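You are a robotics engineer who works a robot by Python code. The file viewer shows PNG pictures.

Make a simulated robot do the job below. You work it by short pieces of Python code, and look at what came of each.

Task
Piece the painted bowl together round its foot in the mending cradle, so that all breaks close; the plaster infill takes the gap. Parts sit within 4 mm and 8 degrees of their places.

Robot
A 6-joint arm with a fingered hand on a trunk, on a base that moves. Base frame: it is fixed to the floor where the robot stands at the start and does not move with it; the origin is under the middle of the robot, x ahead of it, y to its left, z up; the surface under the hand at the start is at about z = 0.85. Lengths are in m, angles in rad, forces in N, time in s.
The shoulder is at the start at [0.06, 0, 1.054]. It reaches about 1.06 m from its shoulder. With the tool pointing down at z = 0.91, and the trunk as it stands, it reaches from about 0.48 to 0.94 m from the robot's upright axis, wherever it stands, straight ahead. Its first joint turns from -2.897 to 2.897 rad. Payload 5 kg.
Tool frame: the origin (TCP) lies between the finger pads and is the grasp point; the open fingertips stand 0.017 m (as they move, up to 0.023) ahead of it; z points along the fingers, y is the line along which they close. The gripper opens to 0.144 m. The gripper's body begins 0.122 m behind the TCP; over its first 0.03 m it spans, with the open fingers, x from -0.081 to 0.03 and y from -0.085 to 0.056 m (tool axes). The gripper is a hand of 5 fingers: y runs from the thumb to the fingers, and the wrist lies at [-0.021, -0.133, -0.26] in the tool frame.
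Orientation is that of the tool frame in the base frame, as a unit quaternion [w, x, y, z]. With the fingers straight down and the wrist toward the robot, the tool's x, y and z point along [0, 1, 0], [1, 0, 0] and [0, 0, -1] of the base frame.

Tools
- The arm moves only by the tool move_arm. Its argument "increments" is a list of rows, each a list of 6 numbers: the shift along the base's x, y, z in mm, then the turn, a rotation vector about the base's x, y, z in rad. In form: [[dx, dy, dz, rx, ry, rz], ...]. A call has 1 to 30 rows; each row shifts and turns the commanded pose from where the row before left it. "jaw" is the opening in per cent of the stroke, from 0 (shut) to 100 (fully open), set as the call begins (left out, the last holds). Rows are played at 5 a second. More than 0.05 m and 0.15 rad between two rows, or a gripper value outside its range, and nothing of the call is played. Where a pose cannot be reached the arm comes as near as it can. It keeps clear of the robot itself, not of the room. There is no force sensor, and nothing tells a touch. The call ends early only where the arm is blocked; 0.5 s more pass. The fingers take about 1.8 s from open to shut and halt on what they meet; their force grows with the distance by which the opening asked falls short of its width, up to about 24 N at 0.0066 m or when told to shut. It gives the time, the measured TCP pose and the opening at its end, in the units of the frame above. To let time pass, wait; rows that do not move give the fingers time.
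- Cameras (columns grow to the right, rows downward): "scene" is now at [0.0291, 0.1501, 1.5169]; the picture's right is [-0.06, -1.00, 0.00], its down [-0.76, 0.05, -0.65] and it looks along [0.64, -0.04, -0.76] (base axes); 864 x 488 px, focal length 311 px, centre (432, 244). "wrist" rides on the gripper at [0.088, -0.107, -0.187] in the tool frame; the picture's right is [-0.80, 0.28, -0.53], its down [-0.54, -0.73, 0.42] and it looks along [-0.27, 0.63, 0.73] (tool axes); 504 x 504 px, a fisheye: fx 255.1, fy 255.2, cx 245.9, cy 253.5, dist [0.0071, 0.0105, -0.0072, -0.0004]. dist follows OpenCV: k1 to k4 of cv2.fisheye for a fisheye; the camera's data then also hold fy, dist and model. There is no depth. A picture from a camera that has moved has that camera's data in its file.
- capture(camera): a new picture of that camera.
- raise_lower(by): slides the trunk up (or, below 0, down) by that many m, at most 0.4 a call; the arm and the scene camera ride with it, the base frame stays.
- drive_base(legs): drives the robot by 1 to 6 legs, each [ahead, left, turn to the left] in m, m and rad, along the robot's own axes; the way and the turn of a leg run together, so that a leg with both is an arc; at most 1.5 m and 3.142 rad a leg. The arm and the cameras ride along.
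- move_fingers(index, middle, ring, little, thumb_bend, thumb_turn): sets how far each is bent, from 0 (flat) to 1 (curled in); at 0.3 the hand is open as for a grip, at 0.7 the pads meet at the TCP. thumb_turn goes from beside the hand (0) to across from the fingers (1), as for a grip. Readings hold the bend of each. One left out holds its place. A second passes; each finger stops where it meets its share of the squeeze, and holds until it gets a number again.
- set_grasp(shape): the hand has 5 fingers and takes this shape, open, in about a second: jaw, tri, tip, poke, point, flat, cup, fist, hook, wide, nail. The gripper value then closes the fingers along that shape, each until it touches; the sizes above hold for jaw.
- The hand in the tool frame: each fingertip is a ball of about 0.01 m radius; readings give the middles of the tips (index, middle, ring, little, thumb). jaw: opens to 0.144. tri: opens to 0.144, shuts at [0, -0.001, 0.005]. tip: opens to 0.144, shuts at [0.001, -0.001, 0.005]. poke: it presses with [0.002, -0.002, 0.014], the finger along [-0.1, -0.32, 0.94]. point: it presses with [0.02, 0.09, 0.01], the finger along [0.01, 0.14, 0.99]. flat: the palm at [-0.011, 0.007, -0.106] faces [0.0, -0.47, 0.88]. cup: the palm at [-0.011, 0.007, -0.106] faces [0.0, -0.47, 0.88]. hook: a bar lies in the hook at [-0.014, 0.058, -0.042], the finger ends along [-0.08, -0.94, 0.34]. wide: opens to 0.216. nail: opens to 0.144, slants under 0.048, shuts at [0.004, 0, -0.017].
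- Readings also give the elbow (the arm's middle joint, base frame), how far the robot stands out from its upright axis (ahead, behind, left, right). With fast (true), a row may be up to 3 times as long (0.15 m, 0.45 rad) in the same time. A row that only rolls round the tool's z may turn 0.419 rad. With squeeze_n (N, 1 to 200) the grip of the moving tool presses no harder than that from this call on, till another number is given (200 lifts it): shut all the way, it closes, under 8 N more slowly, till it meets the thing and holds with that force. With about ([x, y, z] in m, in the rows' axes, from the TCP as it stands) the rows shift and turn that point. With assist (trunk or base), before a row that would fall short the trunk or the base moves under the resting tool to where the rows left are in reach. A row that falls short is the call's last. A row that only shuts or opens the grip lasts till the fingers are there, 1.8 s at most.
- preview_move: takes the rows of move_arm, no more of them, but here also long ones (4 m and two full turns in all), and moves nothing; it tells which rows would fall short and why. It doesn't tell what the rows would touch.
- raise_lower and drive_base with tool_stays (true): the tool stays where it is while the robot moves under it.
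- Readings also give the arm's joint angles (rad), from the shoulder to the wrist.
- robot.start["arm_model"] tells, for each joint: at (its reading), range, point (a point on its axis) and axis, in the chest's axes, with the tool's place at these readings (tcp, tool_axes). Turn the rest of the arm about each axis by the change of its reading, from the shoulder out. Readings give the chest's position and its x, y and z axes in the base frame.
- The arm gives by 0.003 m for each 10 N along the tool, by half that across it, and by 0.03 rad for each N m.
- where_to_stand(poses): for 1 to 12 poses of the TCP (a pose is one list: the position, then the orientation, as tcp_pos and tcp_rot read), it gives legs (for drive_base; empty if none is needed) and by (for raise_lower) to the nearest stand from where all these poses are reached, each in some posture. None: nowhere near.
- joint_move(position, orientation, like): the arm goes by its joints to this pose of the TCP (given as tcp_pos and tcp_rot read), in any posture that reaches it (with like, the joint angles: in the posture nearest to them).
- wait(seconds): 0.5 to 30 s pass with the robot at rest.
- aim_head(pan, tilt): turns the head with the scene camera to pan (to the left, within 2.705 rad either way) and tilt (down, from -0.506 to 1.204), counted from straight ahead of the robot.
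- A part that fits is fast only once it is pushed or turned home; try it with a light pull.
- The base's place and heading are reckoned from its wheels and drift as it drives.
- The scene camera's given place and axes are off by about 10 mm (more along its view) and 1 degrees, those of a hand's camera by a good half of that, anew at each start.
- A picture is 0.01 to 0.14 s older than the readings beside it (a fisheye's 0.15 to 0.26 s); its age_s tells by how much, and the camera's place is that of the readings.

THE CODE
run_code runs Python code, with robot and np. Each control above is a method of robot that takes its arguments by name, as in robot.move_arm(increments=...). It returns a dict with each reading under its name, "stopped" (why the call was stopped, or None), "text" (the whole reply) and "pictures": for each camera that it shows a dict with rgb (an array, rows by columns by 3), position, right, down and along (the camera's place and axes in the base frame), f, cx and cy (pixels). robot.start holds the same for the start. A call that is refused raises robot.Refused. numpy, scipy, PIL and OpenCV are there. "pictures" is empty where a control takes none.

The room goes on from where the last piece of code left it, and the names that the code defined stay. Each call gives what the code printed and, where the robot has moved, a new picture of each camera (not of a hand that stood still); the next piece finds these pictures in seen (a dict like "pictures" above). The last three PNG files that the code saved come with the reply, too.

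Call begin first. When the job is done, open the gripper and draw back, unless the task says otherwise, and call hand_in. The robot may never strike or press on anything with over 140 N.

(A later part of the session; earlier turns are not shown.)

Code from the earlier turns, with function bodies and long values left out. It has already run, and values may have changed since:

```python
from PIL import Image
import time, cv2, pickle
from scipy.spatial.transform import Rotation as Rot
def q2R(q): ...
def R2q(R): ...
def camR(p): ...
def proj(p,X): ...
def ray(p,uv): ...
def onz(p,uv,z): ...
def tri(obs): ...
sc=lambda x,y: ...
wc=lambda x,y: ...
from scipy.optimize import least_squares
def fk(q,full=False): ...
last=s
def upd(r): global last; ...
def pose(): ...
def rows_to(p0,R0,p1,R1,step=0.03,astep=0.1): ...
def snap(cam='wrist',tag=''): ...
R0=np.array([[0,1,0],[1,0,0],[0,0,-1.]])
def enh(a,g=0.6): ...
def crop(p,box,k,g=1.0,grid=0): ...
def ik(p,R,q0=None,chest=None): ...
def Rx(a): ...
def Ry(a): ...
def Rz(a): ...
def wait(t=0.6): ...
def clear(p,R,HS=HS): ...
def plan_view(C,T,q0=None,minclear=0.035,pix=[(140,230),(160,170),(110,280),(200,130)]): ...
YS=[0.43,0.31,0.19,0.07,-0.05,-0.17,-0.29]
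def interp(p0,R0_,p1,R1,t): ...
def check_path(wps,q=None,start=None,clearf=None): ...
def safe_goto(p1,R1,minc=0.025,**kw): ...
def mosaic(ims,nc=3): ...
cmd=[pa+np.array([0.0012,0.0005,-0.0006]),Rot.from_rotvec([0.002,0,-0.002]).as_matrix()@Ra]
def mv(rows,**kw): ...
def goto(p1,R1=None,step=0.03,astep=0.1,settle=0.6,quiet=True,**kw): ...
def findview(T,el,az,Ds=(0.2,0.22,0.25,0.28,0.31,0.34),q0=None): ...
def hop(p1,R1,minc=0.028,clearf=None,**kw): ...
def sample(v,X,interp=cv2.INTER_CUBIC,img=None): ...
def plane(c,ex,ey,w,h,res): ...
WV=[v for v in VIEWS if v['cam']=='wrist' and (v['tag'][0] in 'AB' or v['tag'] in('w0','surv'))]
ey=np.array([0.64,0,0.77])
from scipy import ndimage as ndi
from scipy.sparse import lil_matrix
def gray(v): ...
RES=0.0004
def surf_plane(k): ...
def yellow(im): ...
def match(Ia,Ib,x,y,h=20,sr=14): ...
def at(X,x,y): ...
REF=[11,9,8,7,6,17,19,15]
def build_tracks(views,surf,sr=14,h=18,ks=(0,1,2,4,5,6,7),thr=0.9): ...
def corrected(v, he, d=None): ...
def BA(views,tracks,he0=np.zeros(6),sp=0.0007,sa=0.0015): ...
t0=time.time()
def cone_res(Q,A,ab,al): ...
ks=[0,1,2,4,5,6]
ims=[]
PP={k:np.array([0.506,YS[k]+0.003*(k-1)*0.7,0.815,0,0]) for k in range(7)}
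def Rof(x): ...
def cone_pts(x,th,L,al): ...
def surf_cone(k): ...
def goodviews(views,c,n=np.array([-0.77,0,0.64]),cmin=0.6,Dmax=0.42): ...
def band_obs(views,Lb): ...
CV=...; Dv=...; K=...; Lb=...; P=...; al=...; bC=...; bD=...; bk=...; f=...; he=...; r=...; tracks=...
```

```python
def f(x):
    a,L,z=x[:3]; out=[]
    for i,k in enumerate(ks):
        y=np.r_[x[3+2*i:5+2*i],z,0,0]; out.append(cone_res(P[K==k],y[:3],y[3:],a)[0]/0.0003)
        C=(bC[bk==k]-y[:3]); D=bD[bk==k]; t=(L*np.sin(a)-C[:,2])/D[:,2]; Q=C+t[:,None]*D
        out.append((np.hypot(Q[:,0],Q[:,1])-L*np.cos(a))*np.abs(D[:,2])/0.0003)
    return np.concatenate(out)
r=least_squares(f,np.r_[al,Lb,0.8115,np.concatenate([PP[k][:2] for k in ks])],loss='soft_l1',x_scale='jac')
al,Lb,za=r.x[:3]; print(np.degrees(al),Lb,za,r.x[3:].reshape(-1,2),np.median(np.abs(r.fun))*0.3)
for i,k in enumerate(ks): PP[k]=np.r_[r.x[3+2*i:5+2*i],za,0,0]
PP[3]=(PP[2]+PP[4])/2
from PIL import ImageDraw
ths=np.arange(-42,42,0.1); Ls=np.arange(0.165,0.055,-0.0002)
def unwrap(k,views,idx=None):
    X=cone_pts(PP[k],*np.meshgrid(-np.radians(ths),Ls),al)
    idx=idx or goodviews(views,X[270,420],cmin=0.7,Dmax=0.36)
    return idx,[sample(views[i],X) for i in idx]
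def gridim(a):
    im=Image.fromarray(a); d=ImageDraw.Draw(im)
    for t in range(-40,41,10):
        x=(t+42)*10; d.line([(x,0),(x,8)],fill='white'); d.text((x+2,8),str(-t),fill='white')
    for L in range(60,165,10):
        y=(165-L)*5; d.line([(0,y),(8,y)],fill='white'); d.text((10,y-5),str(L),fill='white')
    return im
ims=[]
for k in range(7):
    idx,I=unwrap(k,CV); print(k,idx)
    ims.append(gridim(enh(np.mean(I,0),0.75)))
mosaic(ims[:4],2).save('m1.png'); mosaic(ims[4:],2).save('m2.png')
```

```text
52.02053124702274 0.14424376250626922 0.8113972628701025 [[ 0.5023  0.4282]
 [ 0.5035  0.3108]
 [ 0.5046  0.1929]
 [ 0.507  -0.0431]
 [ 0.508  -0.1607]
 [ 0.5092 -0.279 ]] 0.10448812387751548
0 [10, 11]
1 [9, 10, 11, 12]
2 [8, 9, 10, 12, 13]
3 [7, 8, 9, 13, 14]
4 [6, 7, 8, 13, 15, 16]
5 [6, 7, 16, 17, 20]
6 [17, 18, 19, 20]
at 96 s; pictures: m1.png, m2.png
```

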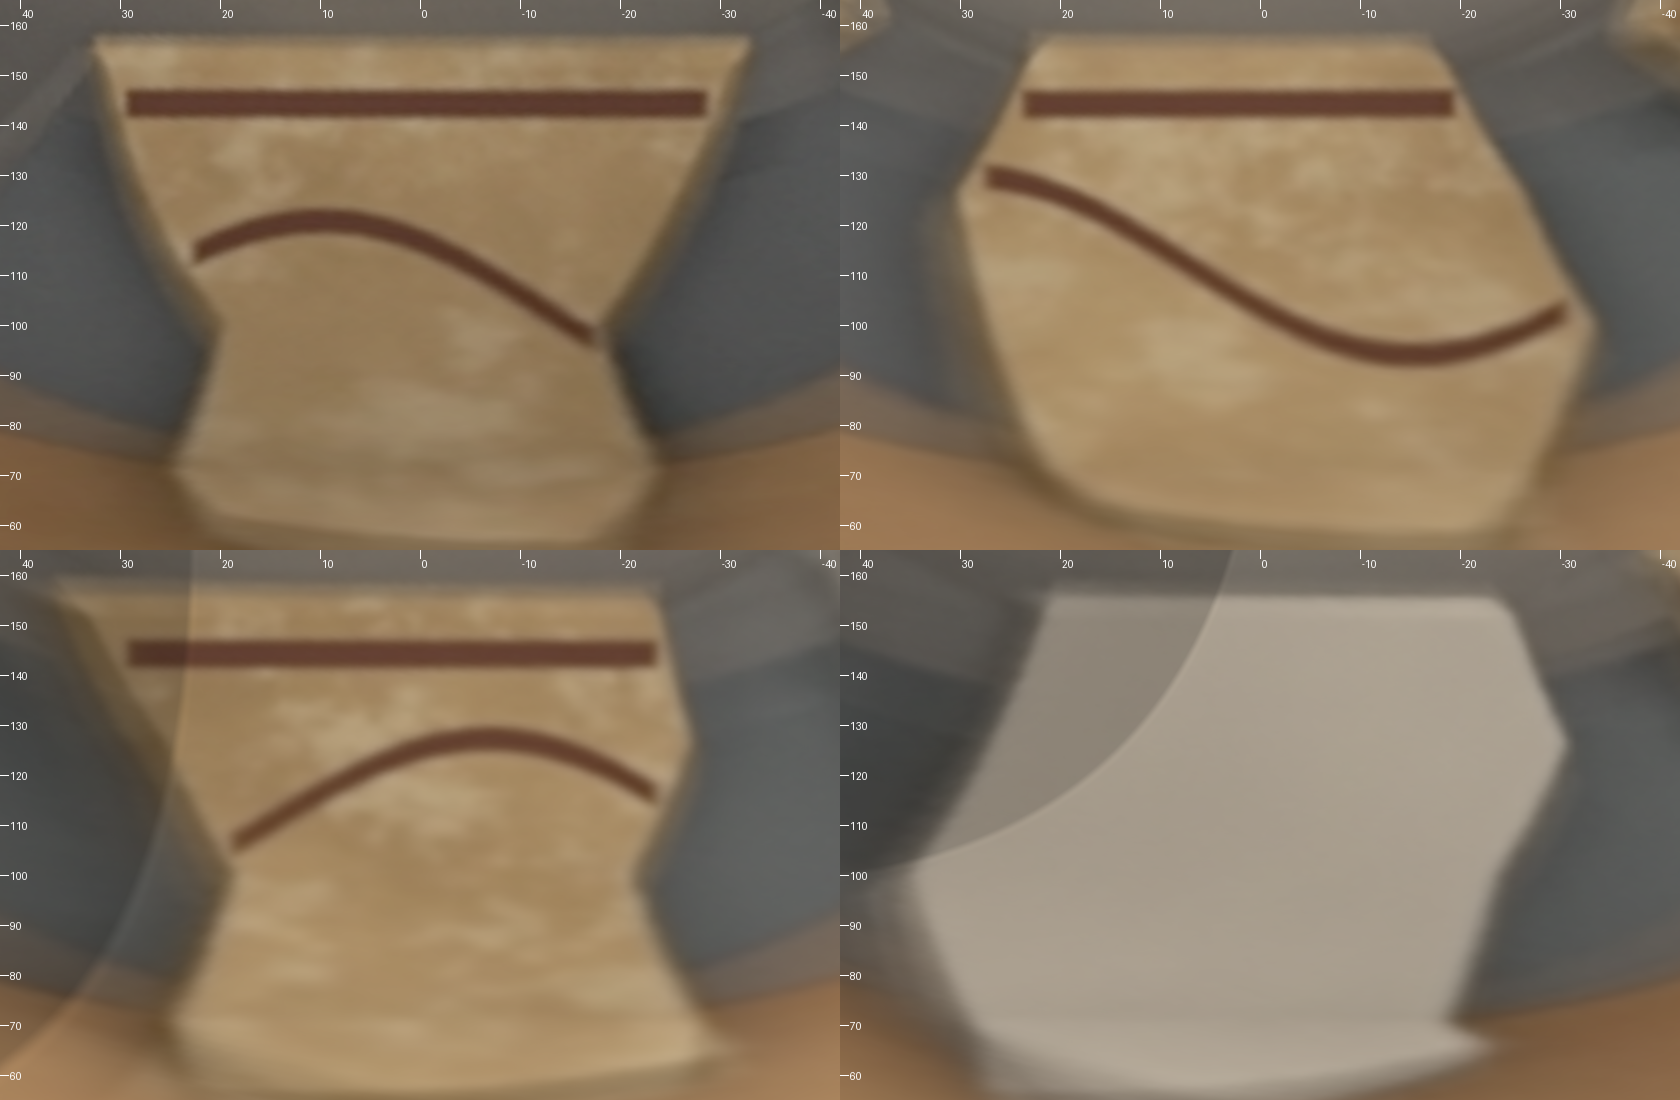

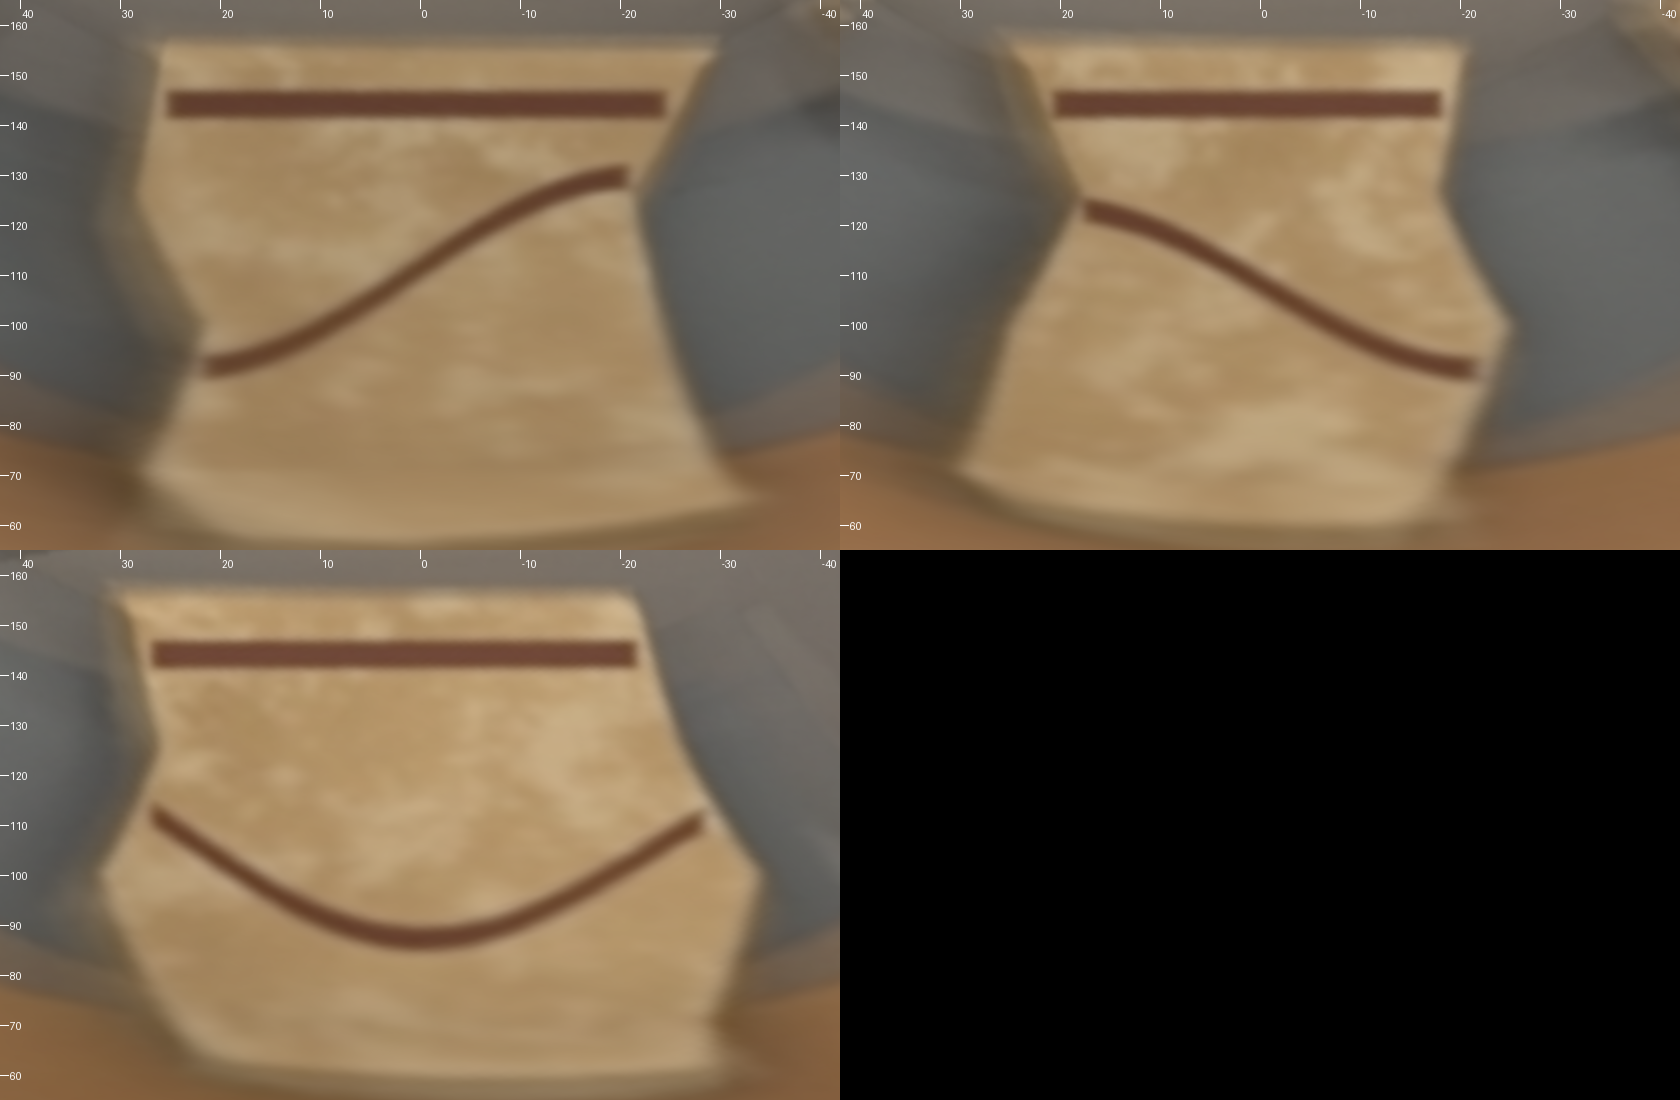

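```python
LV=np.array([0.0705,0.100,0.126,0.1525]); ZF=za+LV[0]*np.sin(al); print('floor z',ZF,'r',LV*np.cos(al),'z',za+LV*np.sin(al))
LEFT={0:[24.7,19.7,27.7,32],1:[22,27.2,30.3,23],2:[25,18.5,25,33],3:[28.5,34.7,26.5,21],4:[27.8,21.3,28.3,26],5:[30.3,25,18,23.5],6:[25,32,26,29]}
RIGHT={0:[-24,-17.7,-25.5,-32],1:[-27,-33.5,-26.5,-18],2:[-28,-21.3,-27.2,-24],3:[-18.8,-24,-30.7,-25],4:[-29.7,-24.3,-21.3,-28.7],5:[-18.5,-25,-18,-20.3],6:[-29,-33.7,-26,-22]}
ims=[]
for k,i in zip(range(7),[11,12,12,13,16,17,18]):
    X=plane([PP[k][0]+0.035,PP[k][1],ZF],[0,-1,0],[1,0,0],480,400,0.000125)
    ims.append(enh(sample(CV[i],X),0.75))
ims.append(enh(sample(CV[15],plane([0.409,0.070,0.8752],[0,-1,0],[1,0,0],480,400,0.00025)),0.75))
mosaic(ims,4).save('m1.png')
def lookat(v,T,size,n=600,up=[0,0,1]):
    d=np.array(T)-v['position']; d/=np.linalg.norm(d); ex=np.cross(d,up); ex/=np.linalg.norm(ex); ey_=np.cross(ex,d)
    X=plane(T,ex,ey_,n,n,size/n); im=sample(v,X)
    def pj(Q):
        Q=np.atleast_2d(Q)-v['position']; D=np.linalg.norm(np.array(T)-v['position']); Q=Q*(D/(Q@d))[:,None]
        return np.stack([n/2+Q@ex/(size/n),n/2-Q@ey_/(size/n)],1)
    return im,pj
def drawpoly(im,uv,col=(0,255,0),closed=False):
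    cv2.polylines(im,[np.round(np.array(uv)*16).astype(np.int32)],closed,col,1,cv2.LINE_AA,4)
ims=[]
for k,i in [(1,11),(3,12),(4,14),(2,10),(1,12),(3,16)]:
    im,pj=lookat(CV[i],[PP[k][0]+0.065,PP[k][1],0.9],0.13,620); im=enh(im,0.6)
    for E in (LEFT,RIGHT):
        for q in pj(cone_pts(PP[k],np.radians(E[k]),LV,al)): cv2.circle(im,tuple(np.round(q).astype(int)),2,(0,255,0),-1)
    ims.append(im)
mosaic(ims,3).save('m2.png')
```

```text
floor z 0.866967570776761 r [0.0434 0.0615 0.0775 0.0938] z [0.867  0.8902 0.9107 0.9316]
at 96 s; pictures: m1.png, m2.png
```

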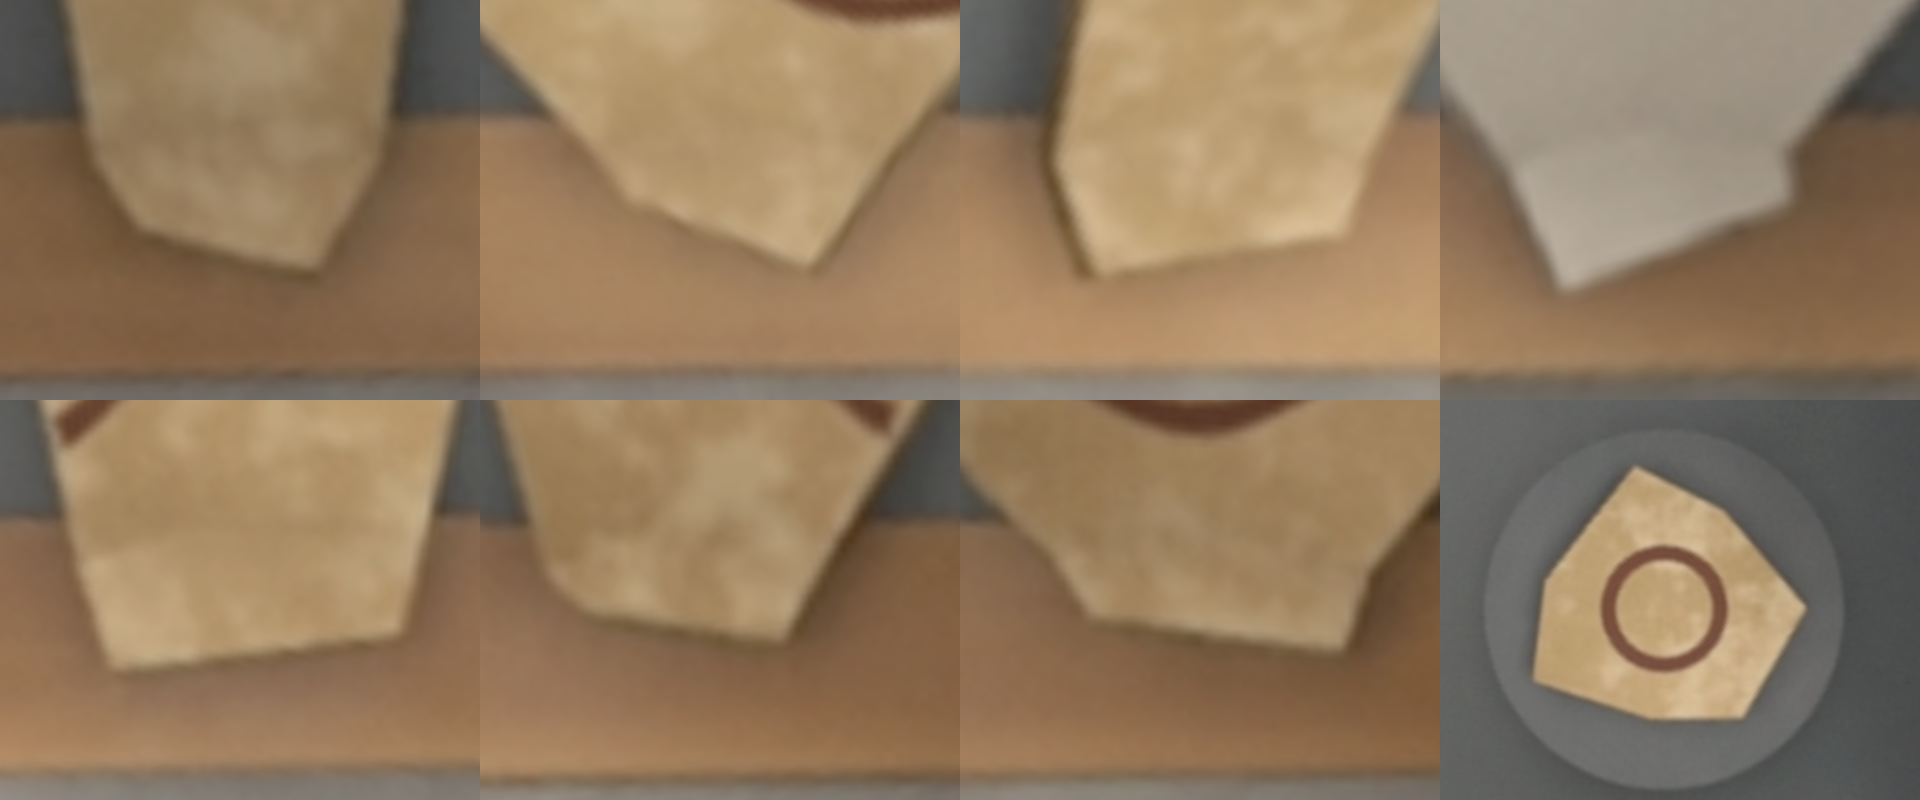

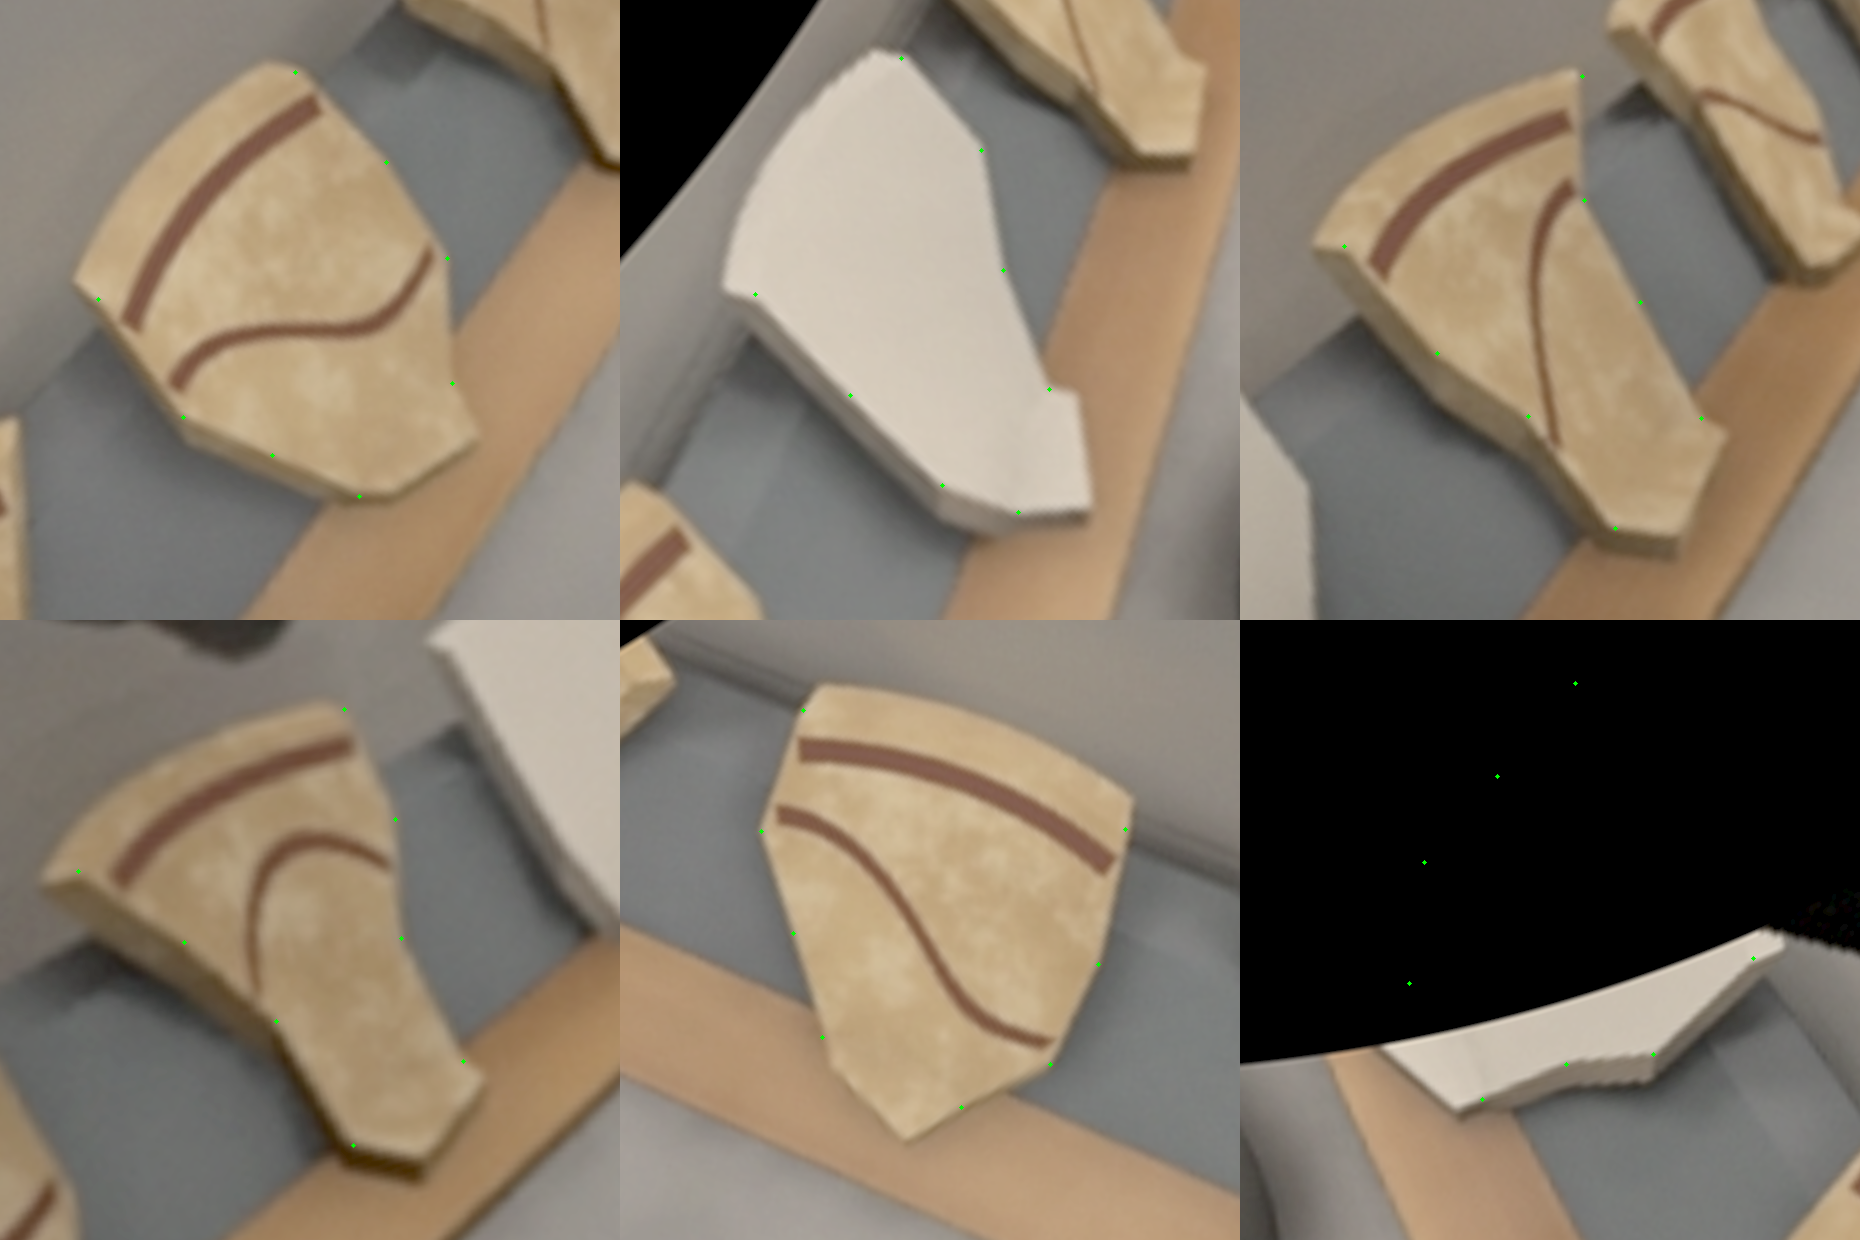

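```python
TABS={0:[(31.25,12.1),(26.25,-9.75)],1:[(35.25,11.25),(26.25,-11)],2:[(25.9,12.5),(30.9,-18.4)],3:[(23.4,14.4),(35.4,-14.4)],4:[(26.5,16),(30.9,-20.4)],5:[(34,16.25),(30,-8.1)],6:[(33.4,12.9),(28.75,-18.1)]}
AZ={4:45.5,1:-6.5,2:-58.5,6:-112,0:-166,3:141.3,5:92.1}
# cradle circles by edge score
def edge_score(views,pts,nrm):
    s_=0
    for v in views:
        a=proj(v,pts+nrm*0.0008); b=proj(v,pts-nrm*0.0008); g=gray(v)
        ok=(a.min(1)>3)&(a.max(1)<500)&(np.hypot(*(a-250).T)<270)&~((a[:,0]>215)&(a[:,1]>170))
        s_+=np.abs(ndi.map_coordinates(g,a[ok].T[::-1],order=1)-ndi.map_coordinates(g,b[ok].T[::-1],order=1)).clip(0,0.15).sum()
    return s_
from scipy.optimize import minimize
tt=np.linspace(0,2*np.pi,180,endpoint=False); nr=np.stack([np.cos(tt),np.sin(tt),0*tt],1); vs=[CV[i] for i in [2,3,8,9,12,13,14,15,16]]
for rr,zz in [((0.04,0.05),(0.86,0.875)),((0.068,0.082),(0.895,0.93)),((0.083,0.097),(0.895,0.93))]:
    best=max((edge_score(vs,np.array([0.407,0.074,z])+nr*r_,nr),r_,z) for r_ in np.arange(*rr,0.001) for z in np.arange(*zz,0.002))
    o=minimize(lambda x:-edge_score(vs,x[:3]/1000+nr*x[3]/1000,nr),[407,74,best[2]*1000,best[1]*1000],method='Powell'); print(o.x,o.fun)
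# straight lines along the rack: map of edge score over (u,z)
yy=np.array([y+d for y in [0.37,0.252,0.134,0.016,-0.102,-0.22] for d in (-0.008,0,0.008)]); xax=lambda y:0.5065-0.0098*y
us=np.arange(0.0,0.16,0.001); zs=np.arange(0.94,0.84,-0.001); M=np.zeros((len(zs),len(us)))
for v in CV[1:]:
    g=gray(v); gm=np.hypot(ndi.sobel(g,0),ndi.sobel(g,1)).clip(0,0.4)
    for y in yy:
        if abs(y-v['position'][1])>0.13: continue
        U,Z=np.meshgrid(us,zs); uv=proj(v,np.stack([U+xax(y),U*0+y,Z],-1).reshape(-1,3)); ok=~((uv[:,0]>215)&(uv[:,1]>170))&(np.hypot(*(uv-250).T)<270)
        M+=(ndi.map_coordinates(gm,uv.T[::-1],order=1)*ok).reshape(U.shape)
im=Image.fromarray((255*M/M.max()).astype(np.uint8)).resize((1600,1000),Image.BICUBIC).convert('RGB'); d=ImageDraw.Draw(im)
for u in range(0,160,10): d.text((u*10+5,0),'|%d'%u,fill='yellow')
for z in range(940,840,-10): d.text((0,(940-z)*10),'-%d'%z,fill='yellow')
im.save('m1.png')
RP=Rz(90)@Rx(0)@R0
print(check_path([(np.array([0.42,-0.25,1.15]),R0),(np.array([0.42,0.1,1.3]),RP)]))
```

```text
[406.8521  74.0279 867.3347  46.6156] -166.59973
[406.9699  73.9955 907.8734  77.7853] -131.57553
[407.0233  73.8297 905.9178  89.9882] -152.16043
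{'clear': 0.0519, 'ikerr': 0.0, 'jump': 0.23, 'm5': 0.45, 'q': array([ 0.0861, -0.115 ,  0.    ,  1.408 , -0.1931,  2.3359, -2.3328])}
at 96 s; pictures: m1.png
```

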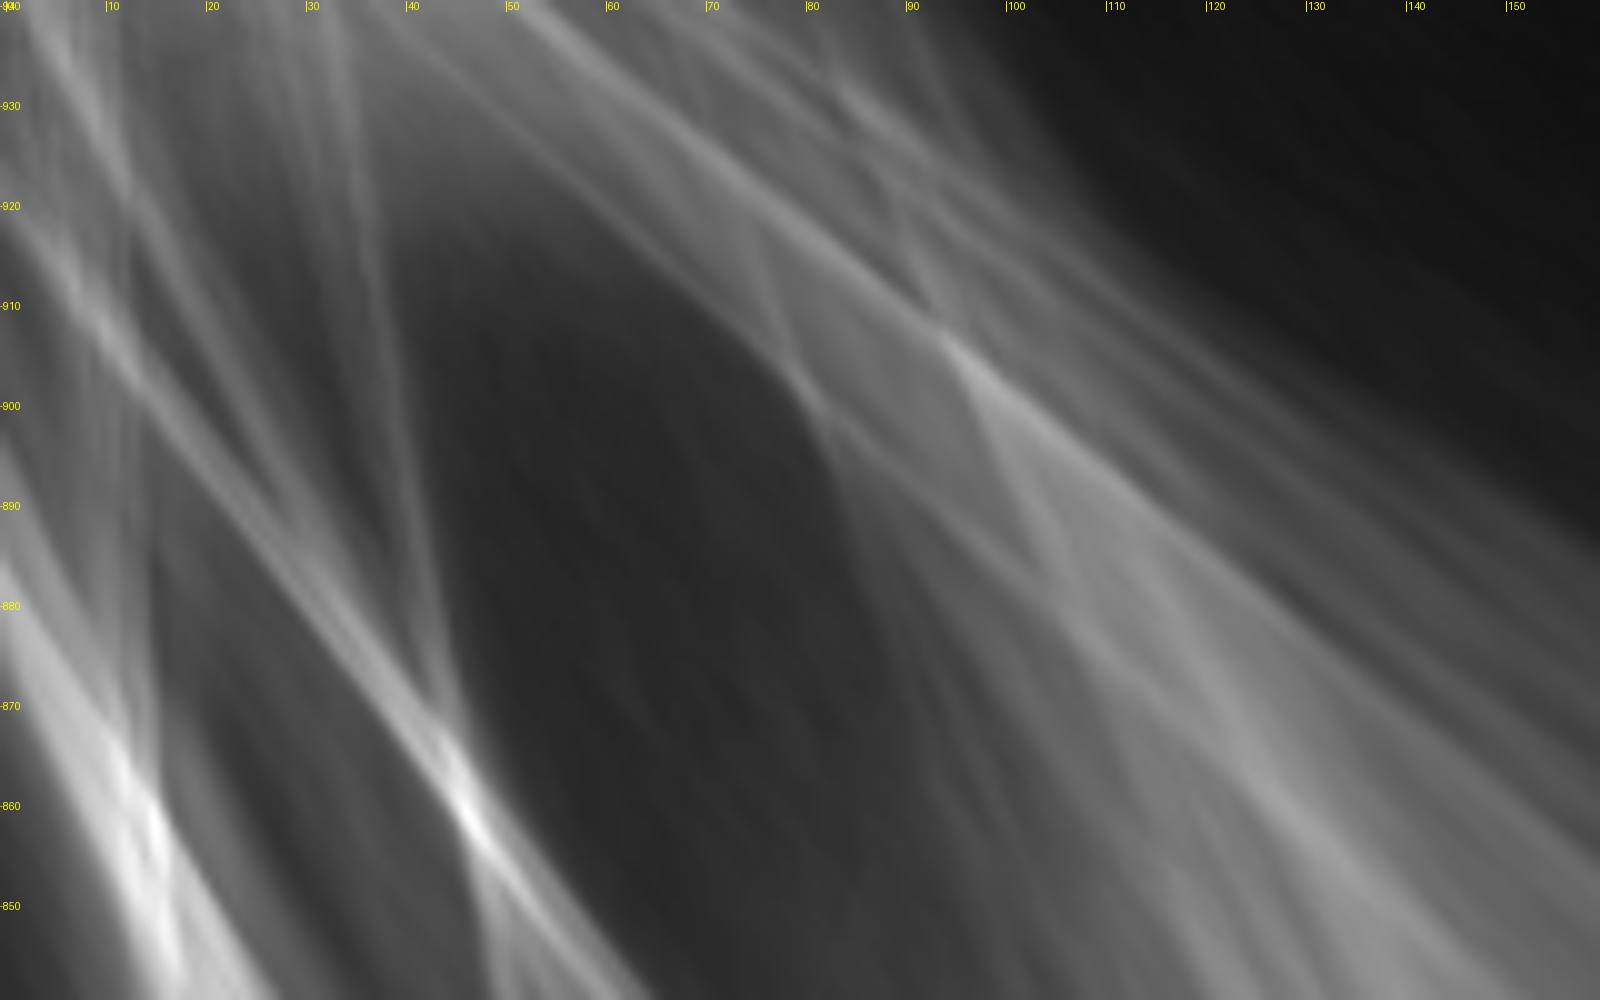

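```python
goto([0.42,-0.25,1.15],R0,settle=0)
print(check_path([(np.array([0.42,0.15,1.36]),Rx(0)@Rz(90)@R0)]))
print(robot.preview_move(increments=rows_to(cmd[0],cmd[1],[0.42,0.15,1.36],RP,0.05,0.15))['text'])
```

```text
{'clear': 0.1168, 'ikerr': 0.0, 'jump': 0.11, 'm5': 1.39, 'q': array([-0.0445, -0.0335,  0.    ,  1.1613, -0.2459,  2.4315, -2.1927])}
every row is in reach
fingertips at the last pose, as now bent (base frame): [[0.41, 0.156, 1.355], [0.434, 0.156, 1.356], [0.457, 0.145, 1.453], [0.475, 0.143, 1.459], [0.422, 0.146, 1.357]]
at 99 s; pictures: scene, wrist
```

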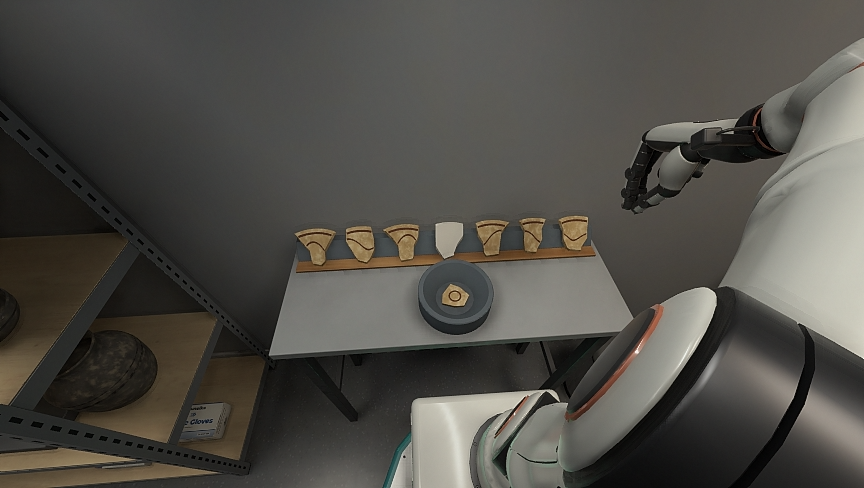

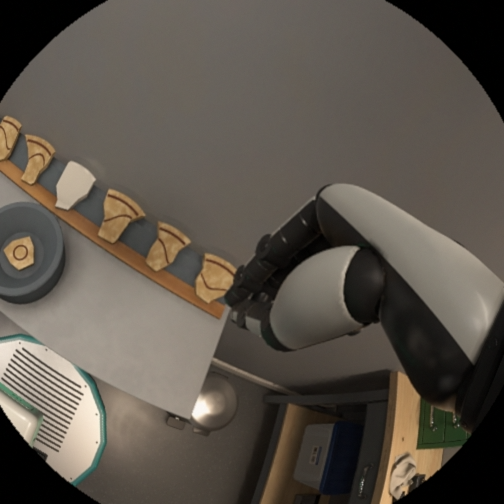

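```python
print(check_path([(np.array([0.42,0.15,1.36]),RP),(np.array([0.38,0.14,1.45]),RP)]))
goto([0.42,0.15,1.36],RP,settle=0); goto([0.38,0.14,1.45],RP,quiet=False)
upd(robot.aim_head(pan=0.0,tilt=0.0))
def prof(v,xoff=0.012):
    X=plane(v['tp']+v['tR']@np.array([xoff,-0.02,-0.08]),v['tR'][:,1],-v['tR'][:,2],600,720,0.0003333)
    im=enh(sample(v,X),0.55); im=Image.fromarray(im); d=ImageDraw.Draw(im)
    for y in range(-100,81,20): d.line([(300+(y+20)*3,0),(300+(y+20)*3,720)],fill=(0,90,200) if y else (255,0,0)); d.text((302+(y+20)*3,0),str(y),fill='yellow')
    for z in range(-180,41,20): d.line([(0,360+(z+80)*3),(600,360+(z+80)*3)],fill=(0,90,200) if z else (255,0,0)); d.text((0,362+(z+80)*3),str(z),fill='yellow')
    for t in v['tips']: d.ellipse([300+(t[1]+0.02)*3000-30,360+(t[2]+0.08)*3000-30,300+(t[1]+0.02)*3000+30,360+(t[2]+0.08)*3000+30],outline='lime')
    return im
ims=[]
for j in [45,25,5]:
    mv([[0]*6],jaw=j); wait(0.5); v=snap('scene','prof'); ims.append(prof(v)); print(j,last['fingertips'],last['bend'])
upd(robot.set_grasp(shape='nail'))
for j in [45,25,5]:
    mv([[0]*6],jaw=j); wait(0.5); v=snap('scene','prof'); ims.append(prof(v)); print(j,last['fingertips'],last['bend'])
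mosaic(ims,3).save('m1.png')
```

```text
{'clear': 0.1168, 'ikerr': 0.04798, 'jump': 0.22, 'm5': 1.39, 'q': array([-0.0267, -0.0003,  0.    ,  0.8823, -0.5151,  2.8423, -2.3731])}
!! [  9.8   4.5 -23.3] time: 104.2
tcp_pos: [0.3898, 0.1445, 1.4267]
tcp_rot: [0.001, 0.004, 1.0, -0.002]
gripper_width: 0.0
shape: tri
bend: [0.71, 0.71, 1.0, 1.0, 0.72, 1.0]
fingertips: [[0.0117, 0.0046, 0.0044], [-0.0126, 0.0051, 0.0045], [-0.0352, -0.006, -0.0932], [-0.0526, -0.0079, -0.1003], [-0.0001, -0.0054, 0.0034]]
joint angles: [-0.026, 0.023, 0.0, 0.892, -0.545, 2.857, -2.409]
elbow: [0.1095, -0.0024, 1.4083]
out of reach, approached as far as the arm can: row 4 (row 4: joint 5 at its end (1 is at the shoulder); short by 0.025 m and 0.0 rad)
joints allow a turn about the tool's z of: [2.269, 0.0]
trunk travel left (down, up): [-0.463, 0.127]
robot x, y, heading: [0.0045, -0.003, 0.002]
stands out: [0.479, 0.319, 0.319, 0.319]
chest position: [0.0008, 0.0012, 1.0538]
chest axes: [[1.0, 0.0, -0.0005], [0.0, 1.0, -0.0006], [0.0005, 0.0006, 1.0]]
head pan, tilt: [-0.065, 0.867]
Traceback (most recent call last):
  File "code23", line 3, in <module>
    goto([0.42,0.15,1.36],RP,settle=0); goto([0.38,0.14,1.45],RP,quiet=False)
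                                        ~~~~^^^^^^^^^^^^^^^^^^^^^^^^^^^^^^^^^
  File "code13", line 16, in goto
    r=mv(rows[:30],**kw); rows=rows[30:]
  File "code13", line 10, in mv
    print('!!',(p-cmd[0])*1000,r['text']); raise Exception('move stopped or off')
                                           ^^^^^^^^^^^^^^^^^^^^^^^^^^^^^^^^^^^^^^
Exception: move stopped or off
at 104 s; pictures: scene, wrist
```

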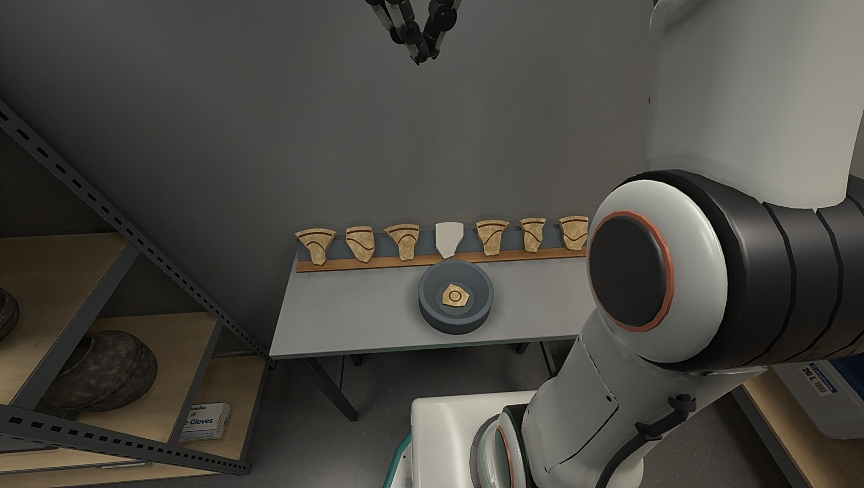

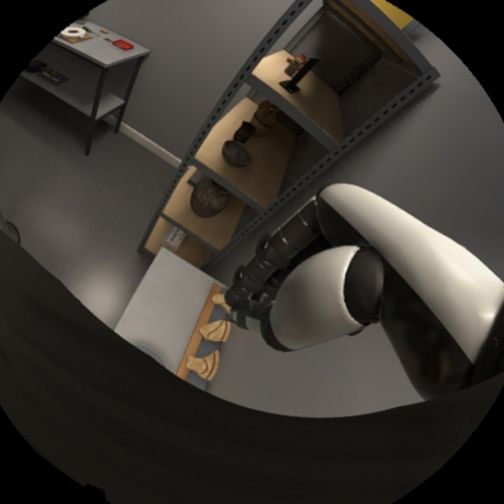

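```python
r=upd(robot.move_arm(increments=[[2,0,-20,0,0,0]]*2)); wait(); print(last['tcp_pos'],last['joint angles'])
def resync():
    p,R=pose(); cmd[0]=p.copy(); cmd[1]=R.copy()
resync()
upd(robot.aim_head(pan=0.0,tilt=0.1))
def prof(v,xoff=0.012):
    X=plane(v['tp']+v['tR']@np.array([xoff,-0.02,-0.08]),-v['tR'][:,1],-v['tR'][:,2],600,720,0.0003333)[:,::-1]
    im=enh(sample(v,X),0.55); im=Image.fromarray(im); d=ImageDraw.Draw(im)
    for y in range(-100,81,20): d.line([(300+(y+20)*3,0),(300+(y+20)*3,720)],fill=(0,90,200) if y else (255,0,0)); d.text((302+(y+20)*3,0),str(y),fill='yellow')
    for z in range(-180,41,20): d.line([(0,360+(z+80)*3),(600,360+(z+80)*3)],fill=(0,90,200) if z else (255,0,0)); d.text((0,362+(z+80)*3),str(z),fill='yellow')
    for t in v['tips']: d.ellipse([300+(t[1]+0.02)*3000-30,360+(t[2]+0.08)*3000-30,300+(t[1]+0.02)*3000+30,360+(t[2]+0.08)*3000+30],outline='lime')
    return im
ims=[]
for j in [45,25,5]:
    mv([[0]*6],jaw=j); wait(0.5); v=snap('scene','prof'); ims.append(prof(v)); print(j,last['fingertips'],last['bend'])
upd(robot.set_grasp(shape='nail'))
for j in [45,25,5]:
    mv([[0]*6],jaw=j); wait(0.5); v=snap('scene','prof'); ims.append(prof(v)); print(j,last['fingertips'],last['bend'])
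mosaic(ims,3).save('m1.png')
```

```text
[0.3942, 0.1425, 1.3866] [-0.026, -0.063, 0.0, 1.115, -0.333, 2.569, -2.253]
45 [[0.0123, 0.0422, 0.0049], [-0.0112, 0.0424, 0.0062], [-0.0355, -0.0093, -0.0781], [-0.0522, -0.0119, -0.0884], [0.0, -0.0436, 0.0041]] [0.52, 0.52, 0.95, 0.96, 0.51, 1.0]
25 [[0.0133, 0.0281, 0.0064], [-0.0123, 0.0276, 0.0047], [-0.0351, -0.0099, -0.0787], [-0.0502, -0.0121, -0.0876], [0.0, -0.0302, 0.004]] [0.6, 0.6, 0.95, 0.96, 0.6, 1.0]
5 [[0.0123, 0.014, 0.0058], [-0.0121, 0.0137, 0.0052], [-0.0358, -0.0099, -0.0785], [-0.0502, -0.0121, -0.0876], [0.0004, -0.0147, 0.0042]] [0.68, 0.68, 0.95, 0.96, 0.67, 1.0]
45 [[0.0022, 0.0296, -0.0015], [-0.0117, -0.0051, -0.076], [-0.0354, -0.0104, -0.0871], [-0.0508, -0.0108, -0.0943], [0.0008, -0.0295, 0.0008]] [0.64, 0.97, 0.99, 1.0, 0.54, 1.0]
25 [[0.0033, 0.0294, -0.0161], [-0.0122, -0.0055, -0.0667], [-0.0345, -0.0096, -0.0783], [-0.052, -0.0126, -0.0868], [0.0036, -0.0289, -0.0172]] [0.7, 0.93, 0.95, 0.96, 0.48, 1.0]
5 [[0.0045, 0.0147, -0.0151], [-0.0124, -0.0049, -0.067], [-0.0345, -0.0095, -0.0794], [-0.0522, -0.0118, -0.0875], [0.0032, -0.0148, -0.018]] [0.74, 0.93, 0.95, 0.96, 0.53, 1.0]
at 120 s; pictures: scene, wrist, m1.png
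```

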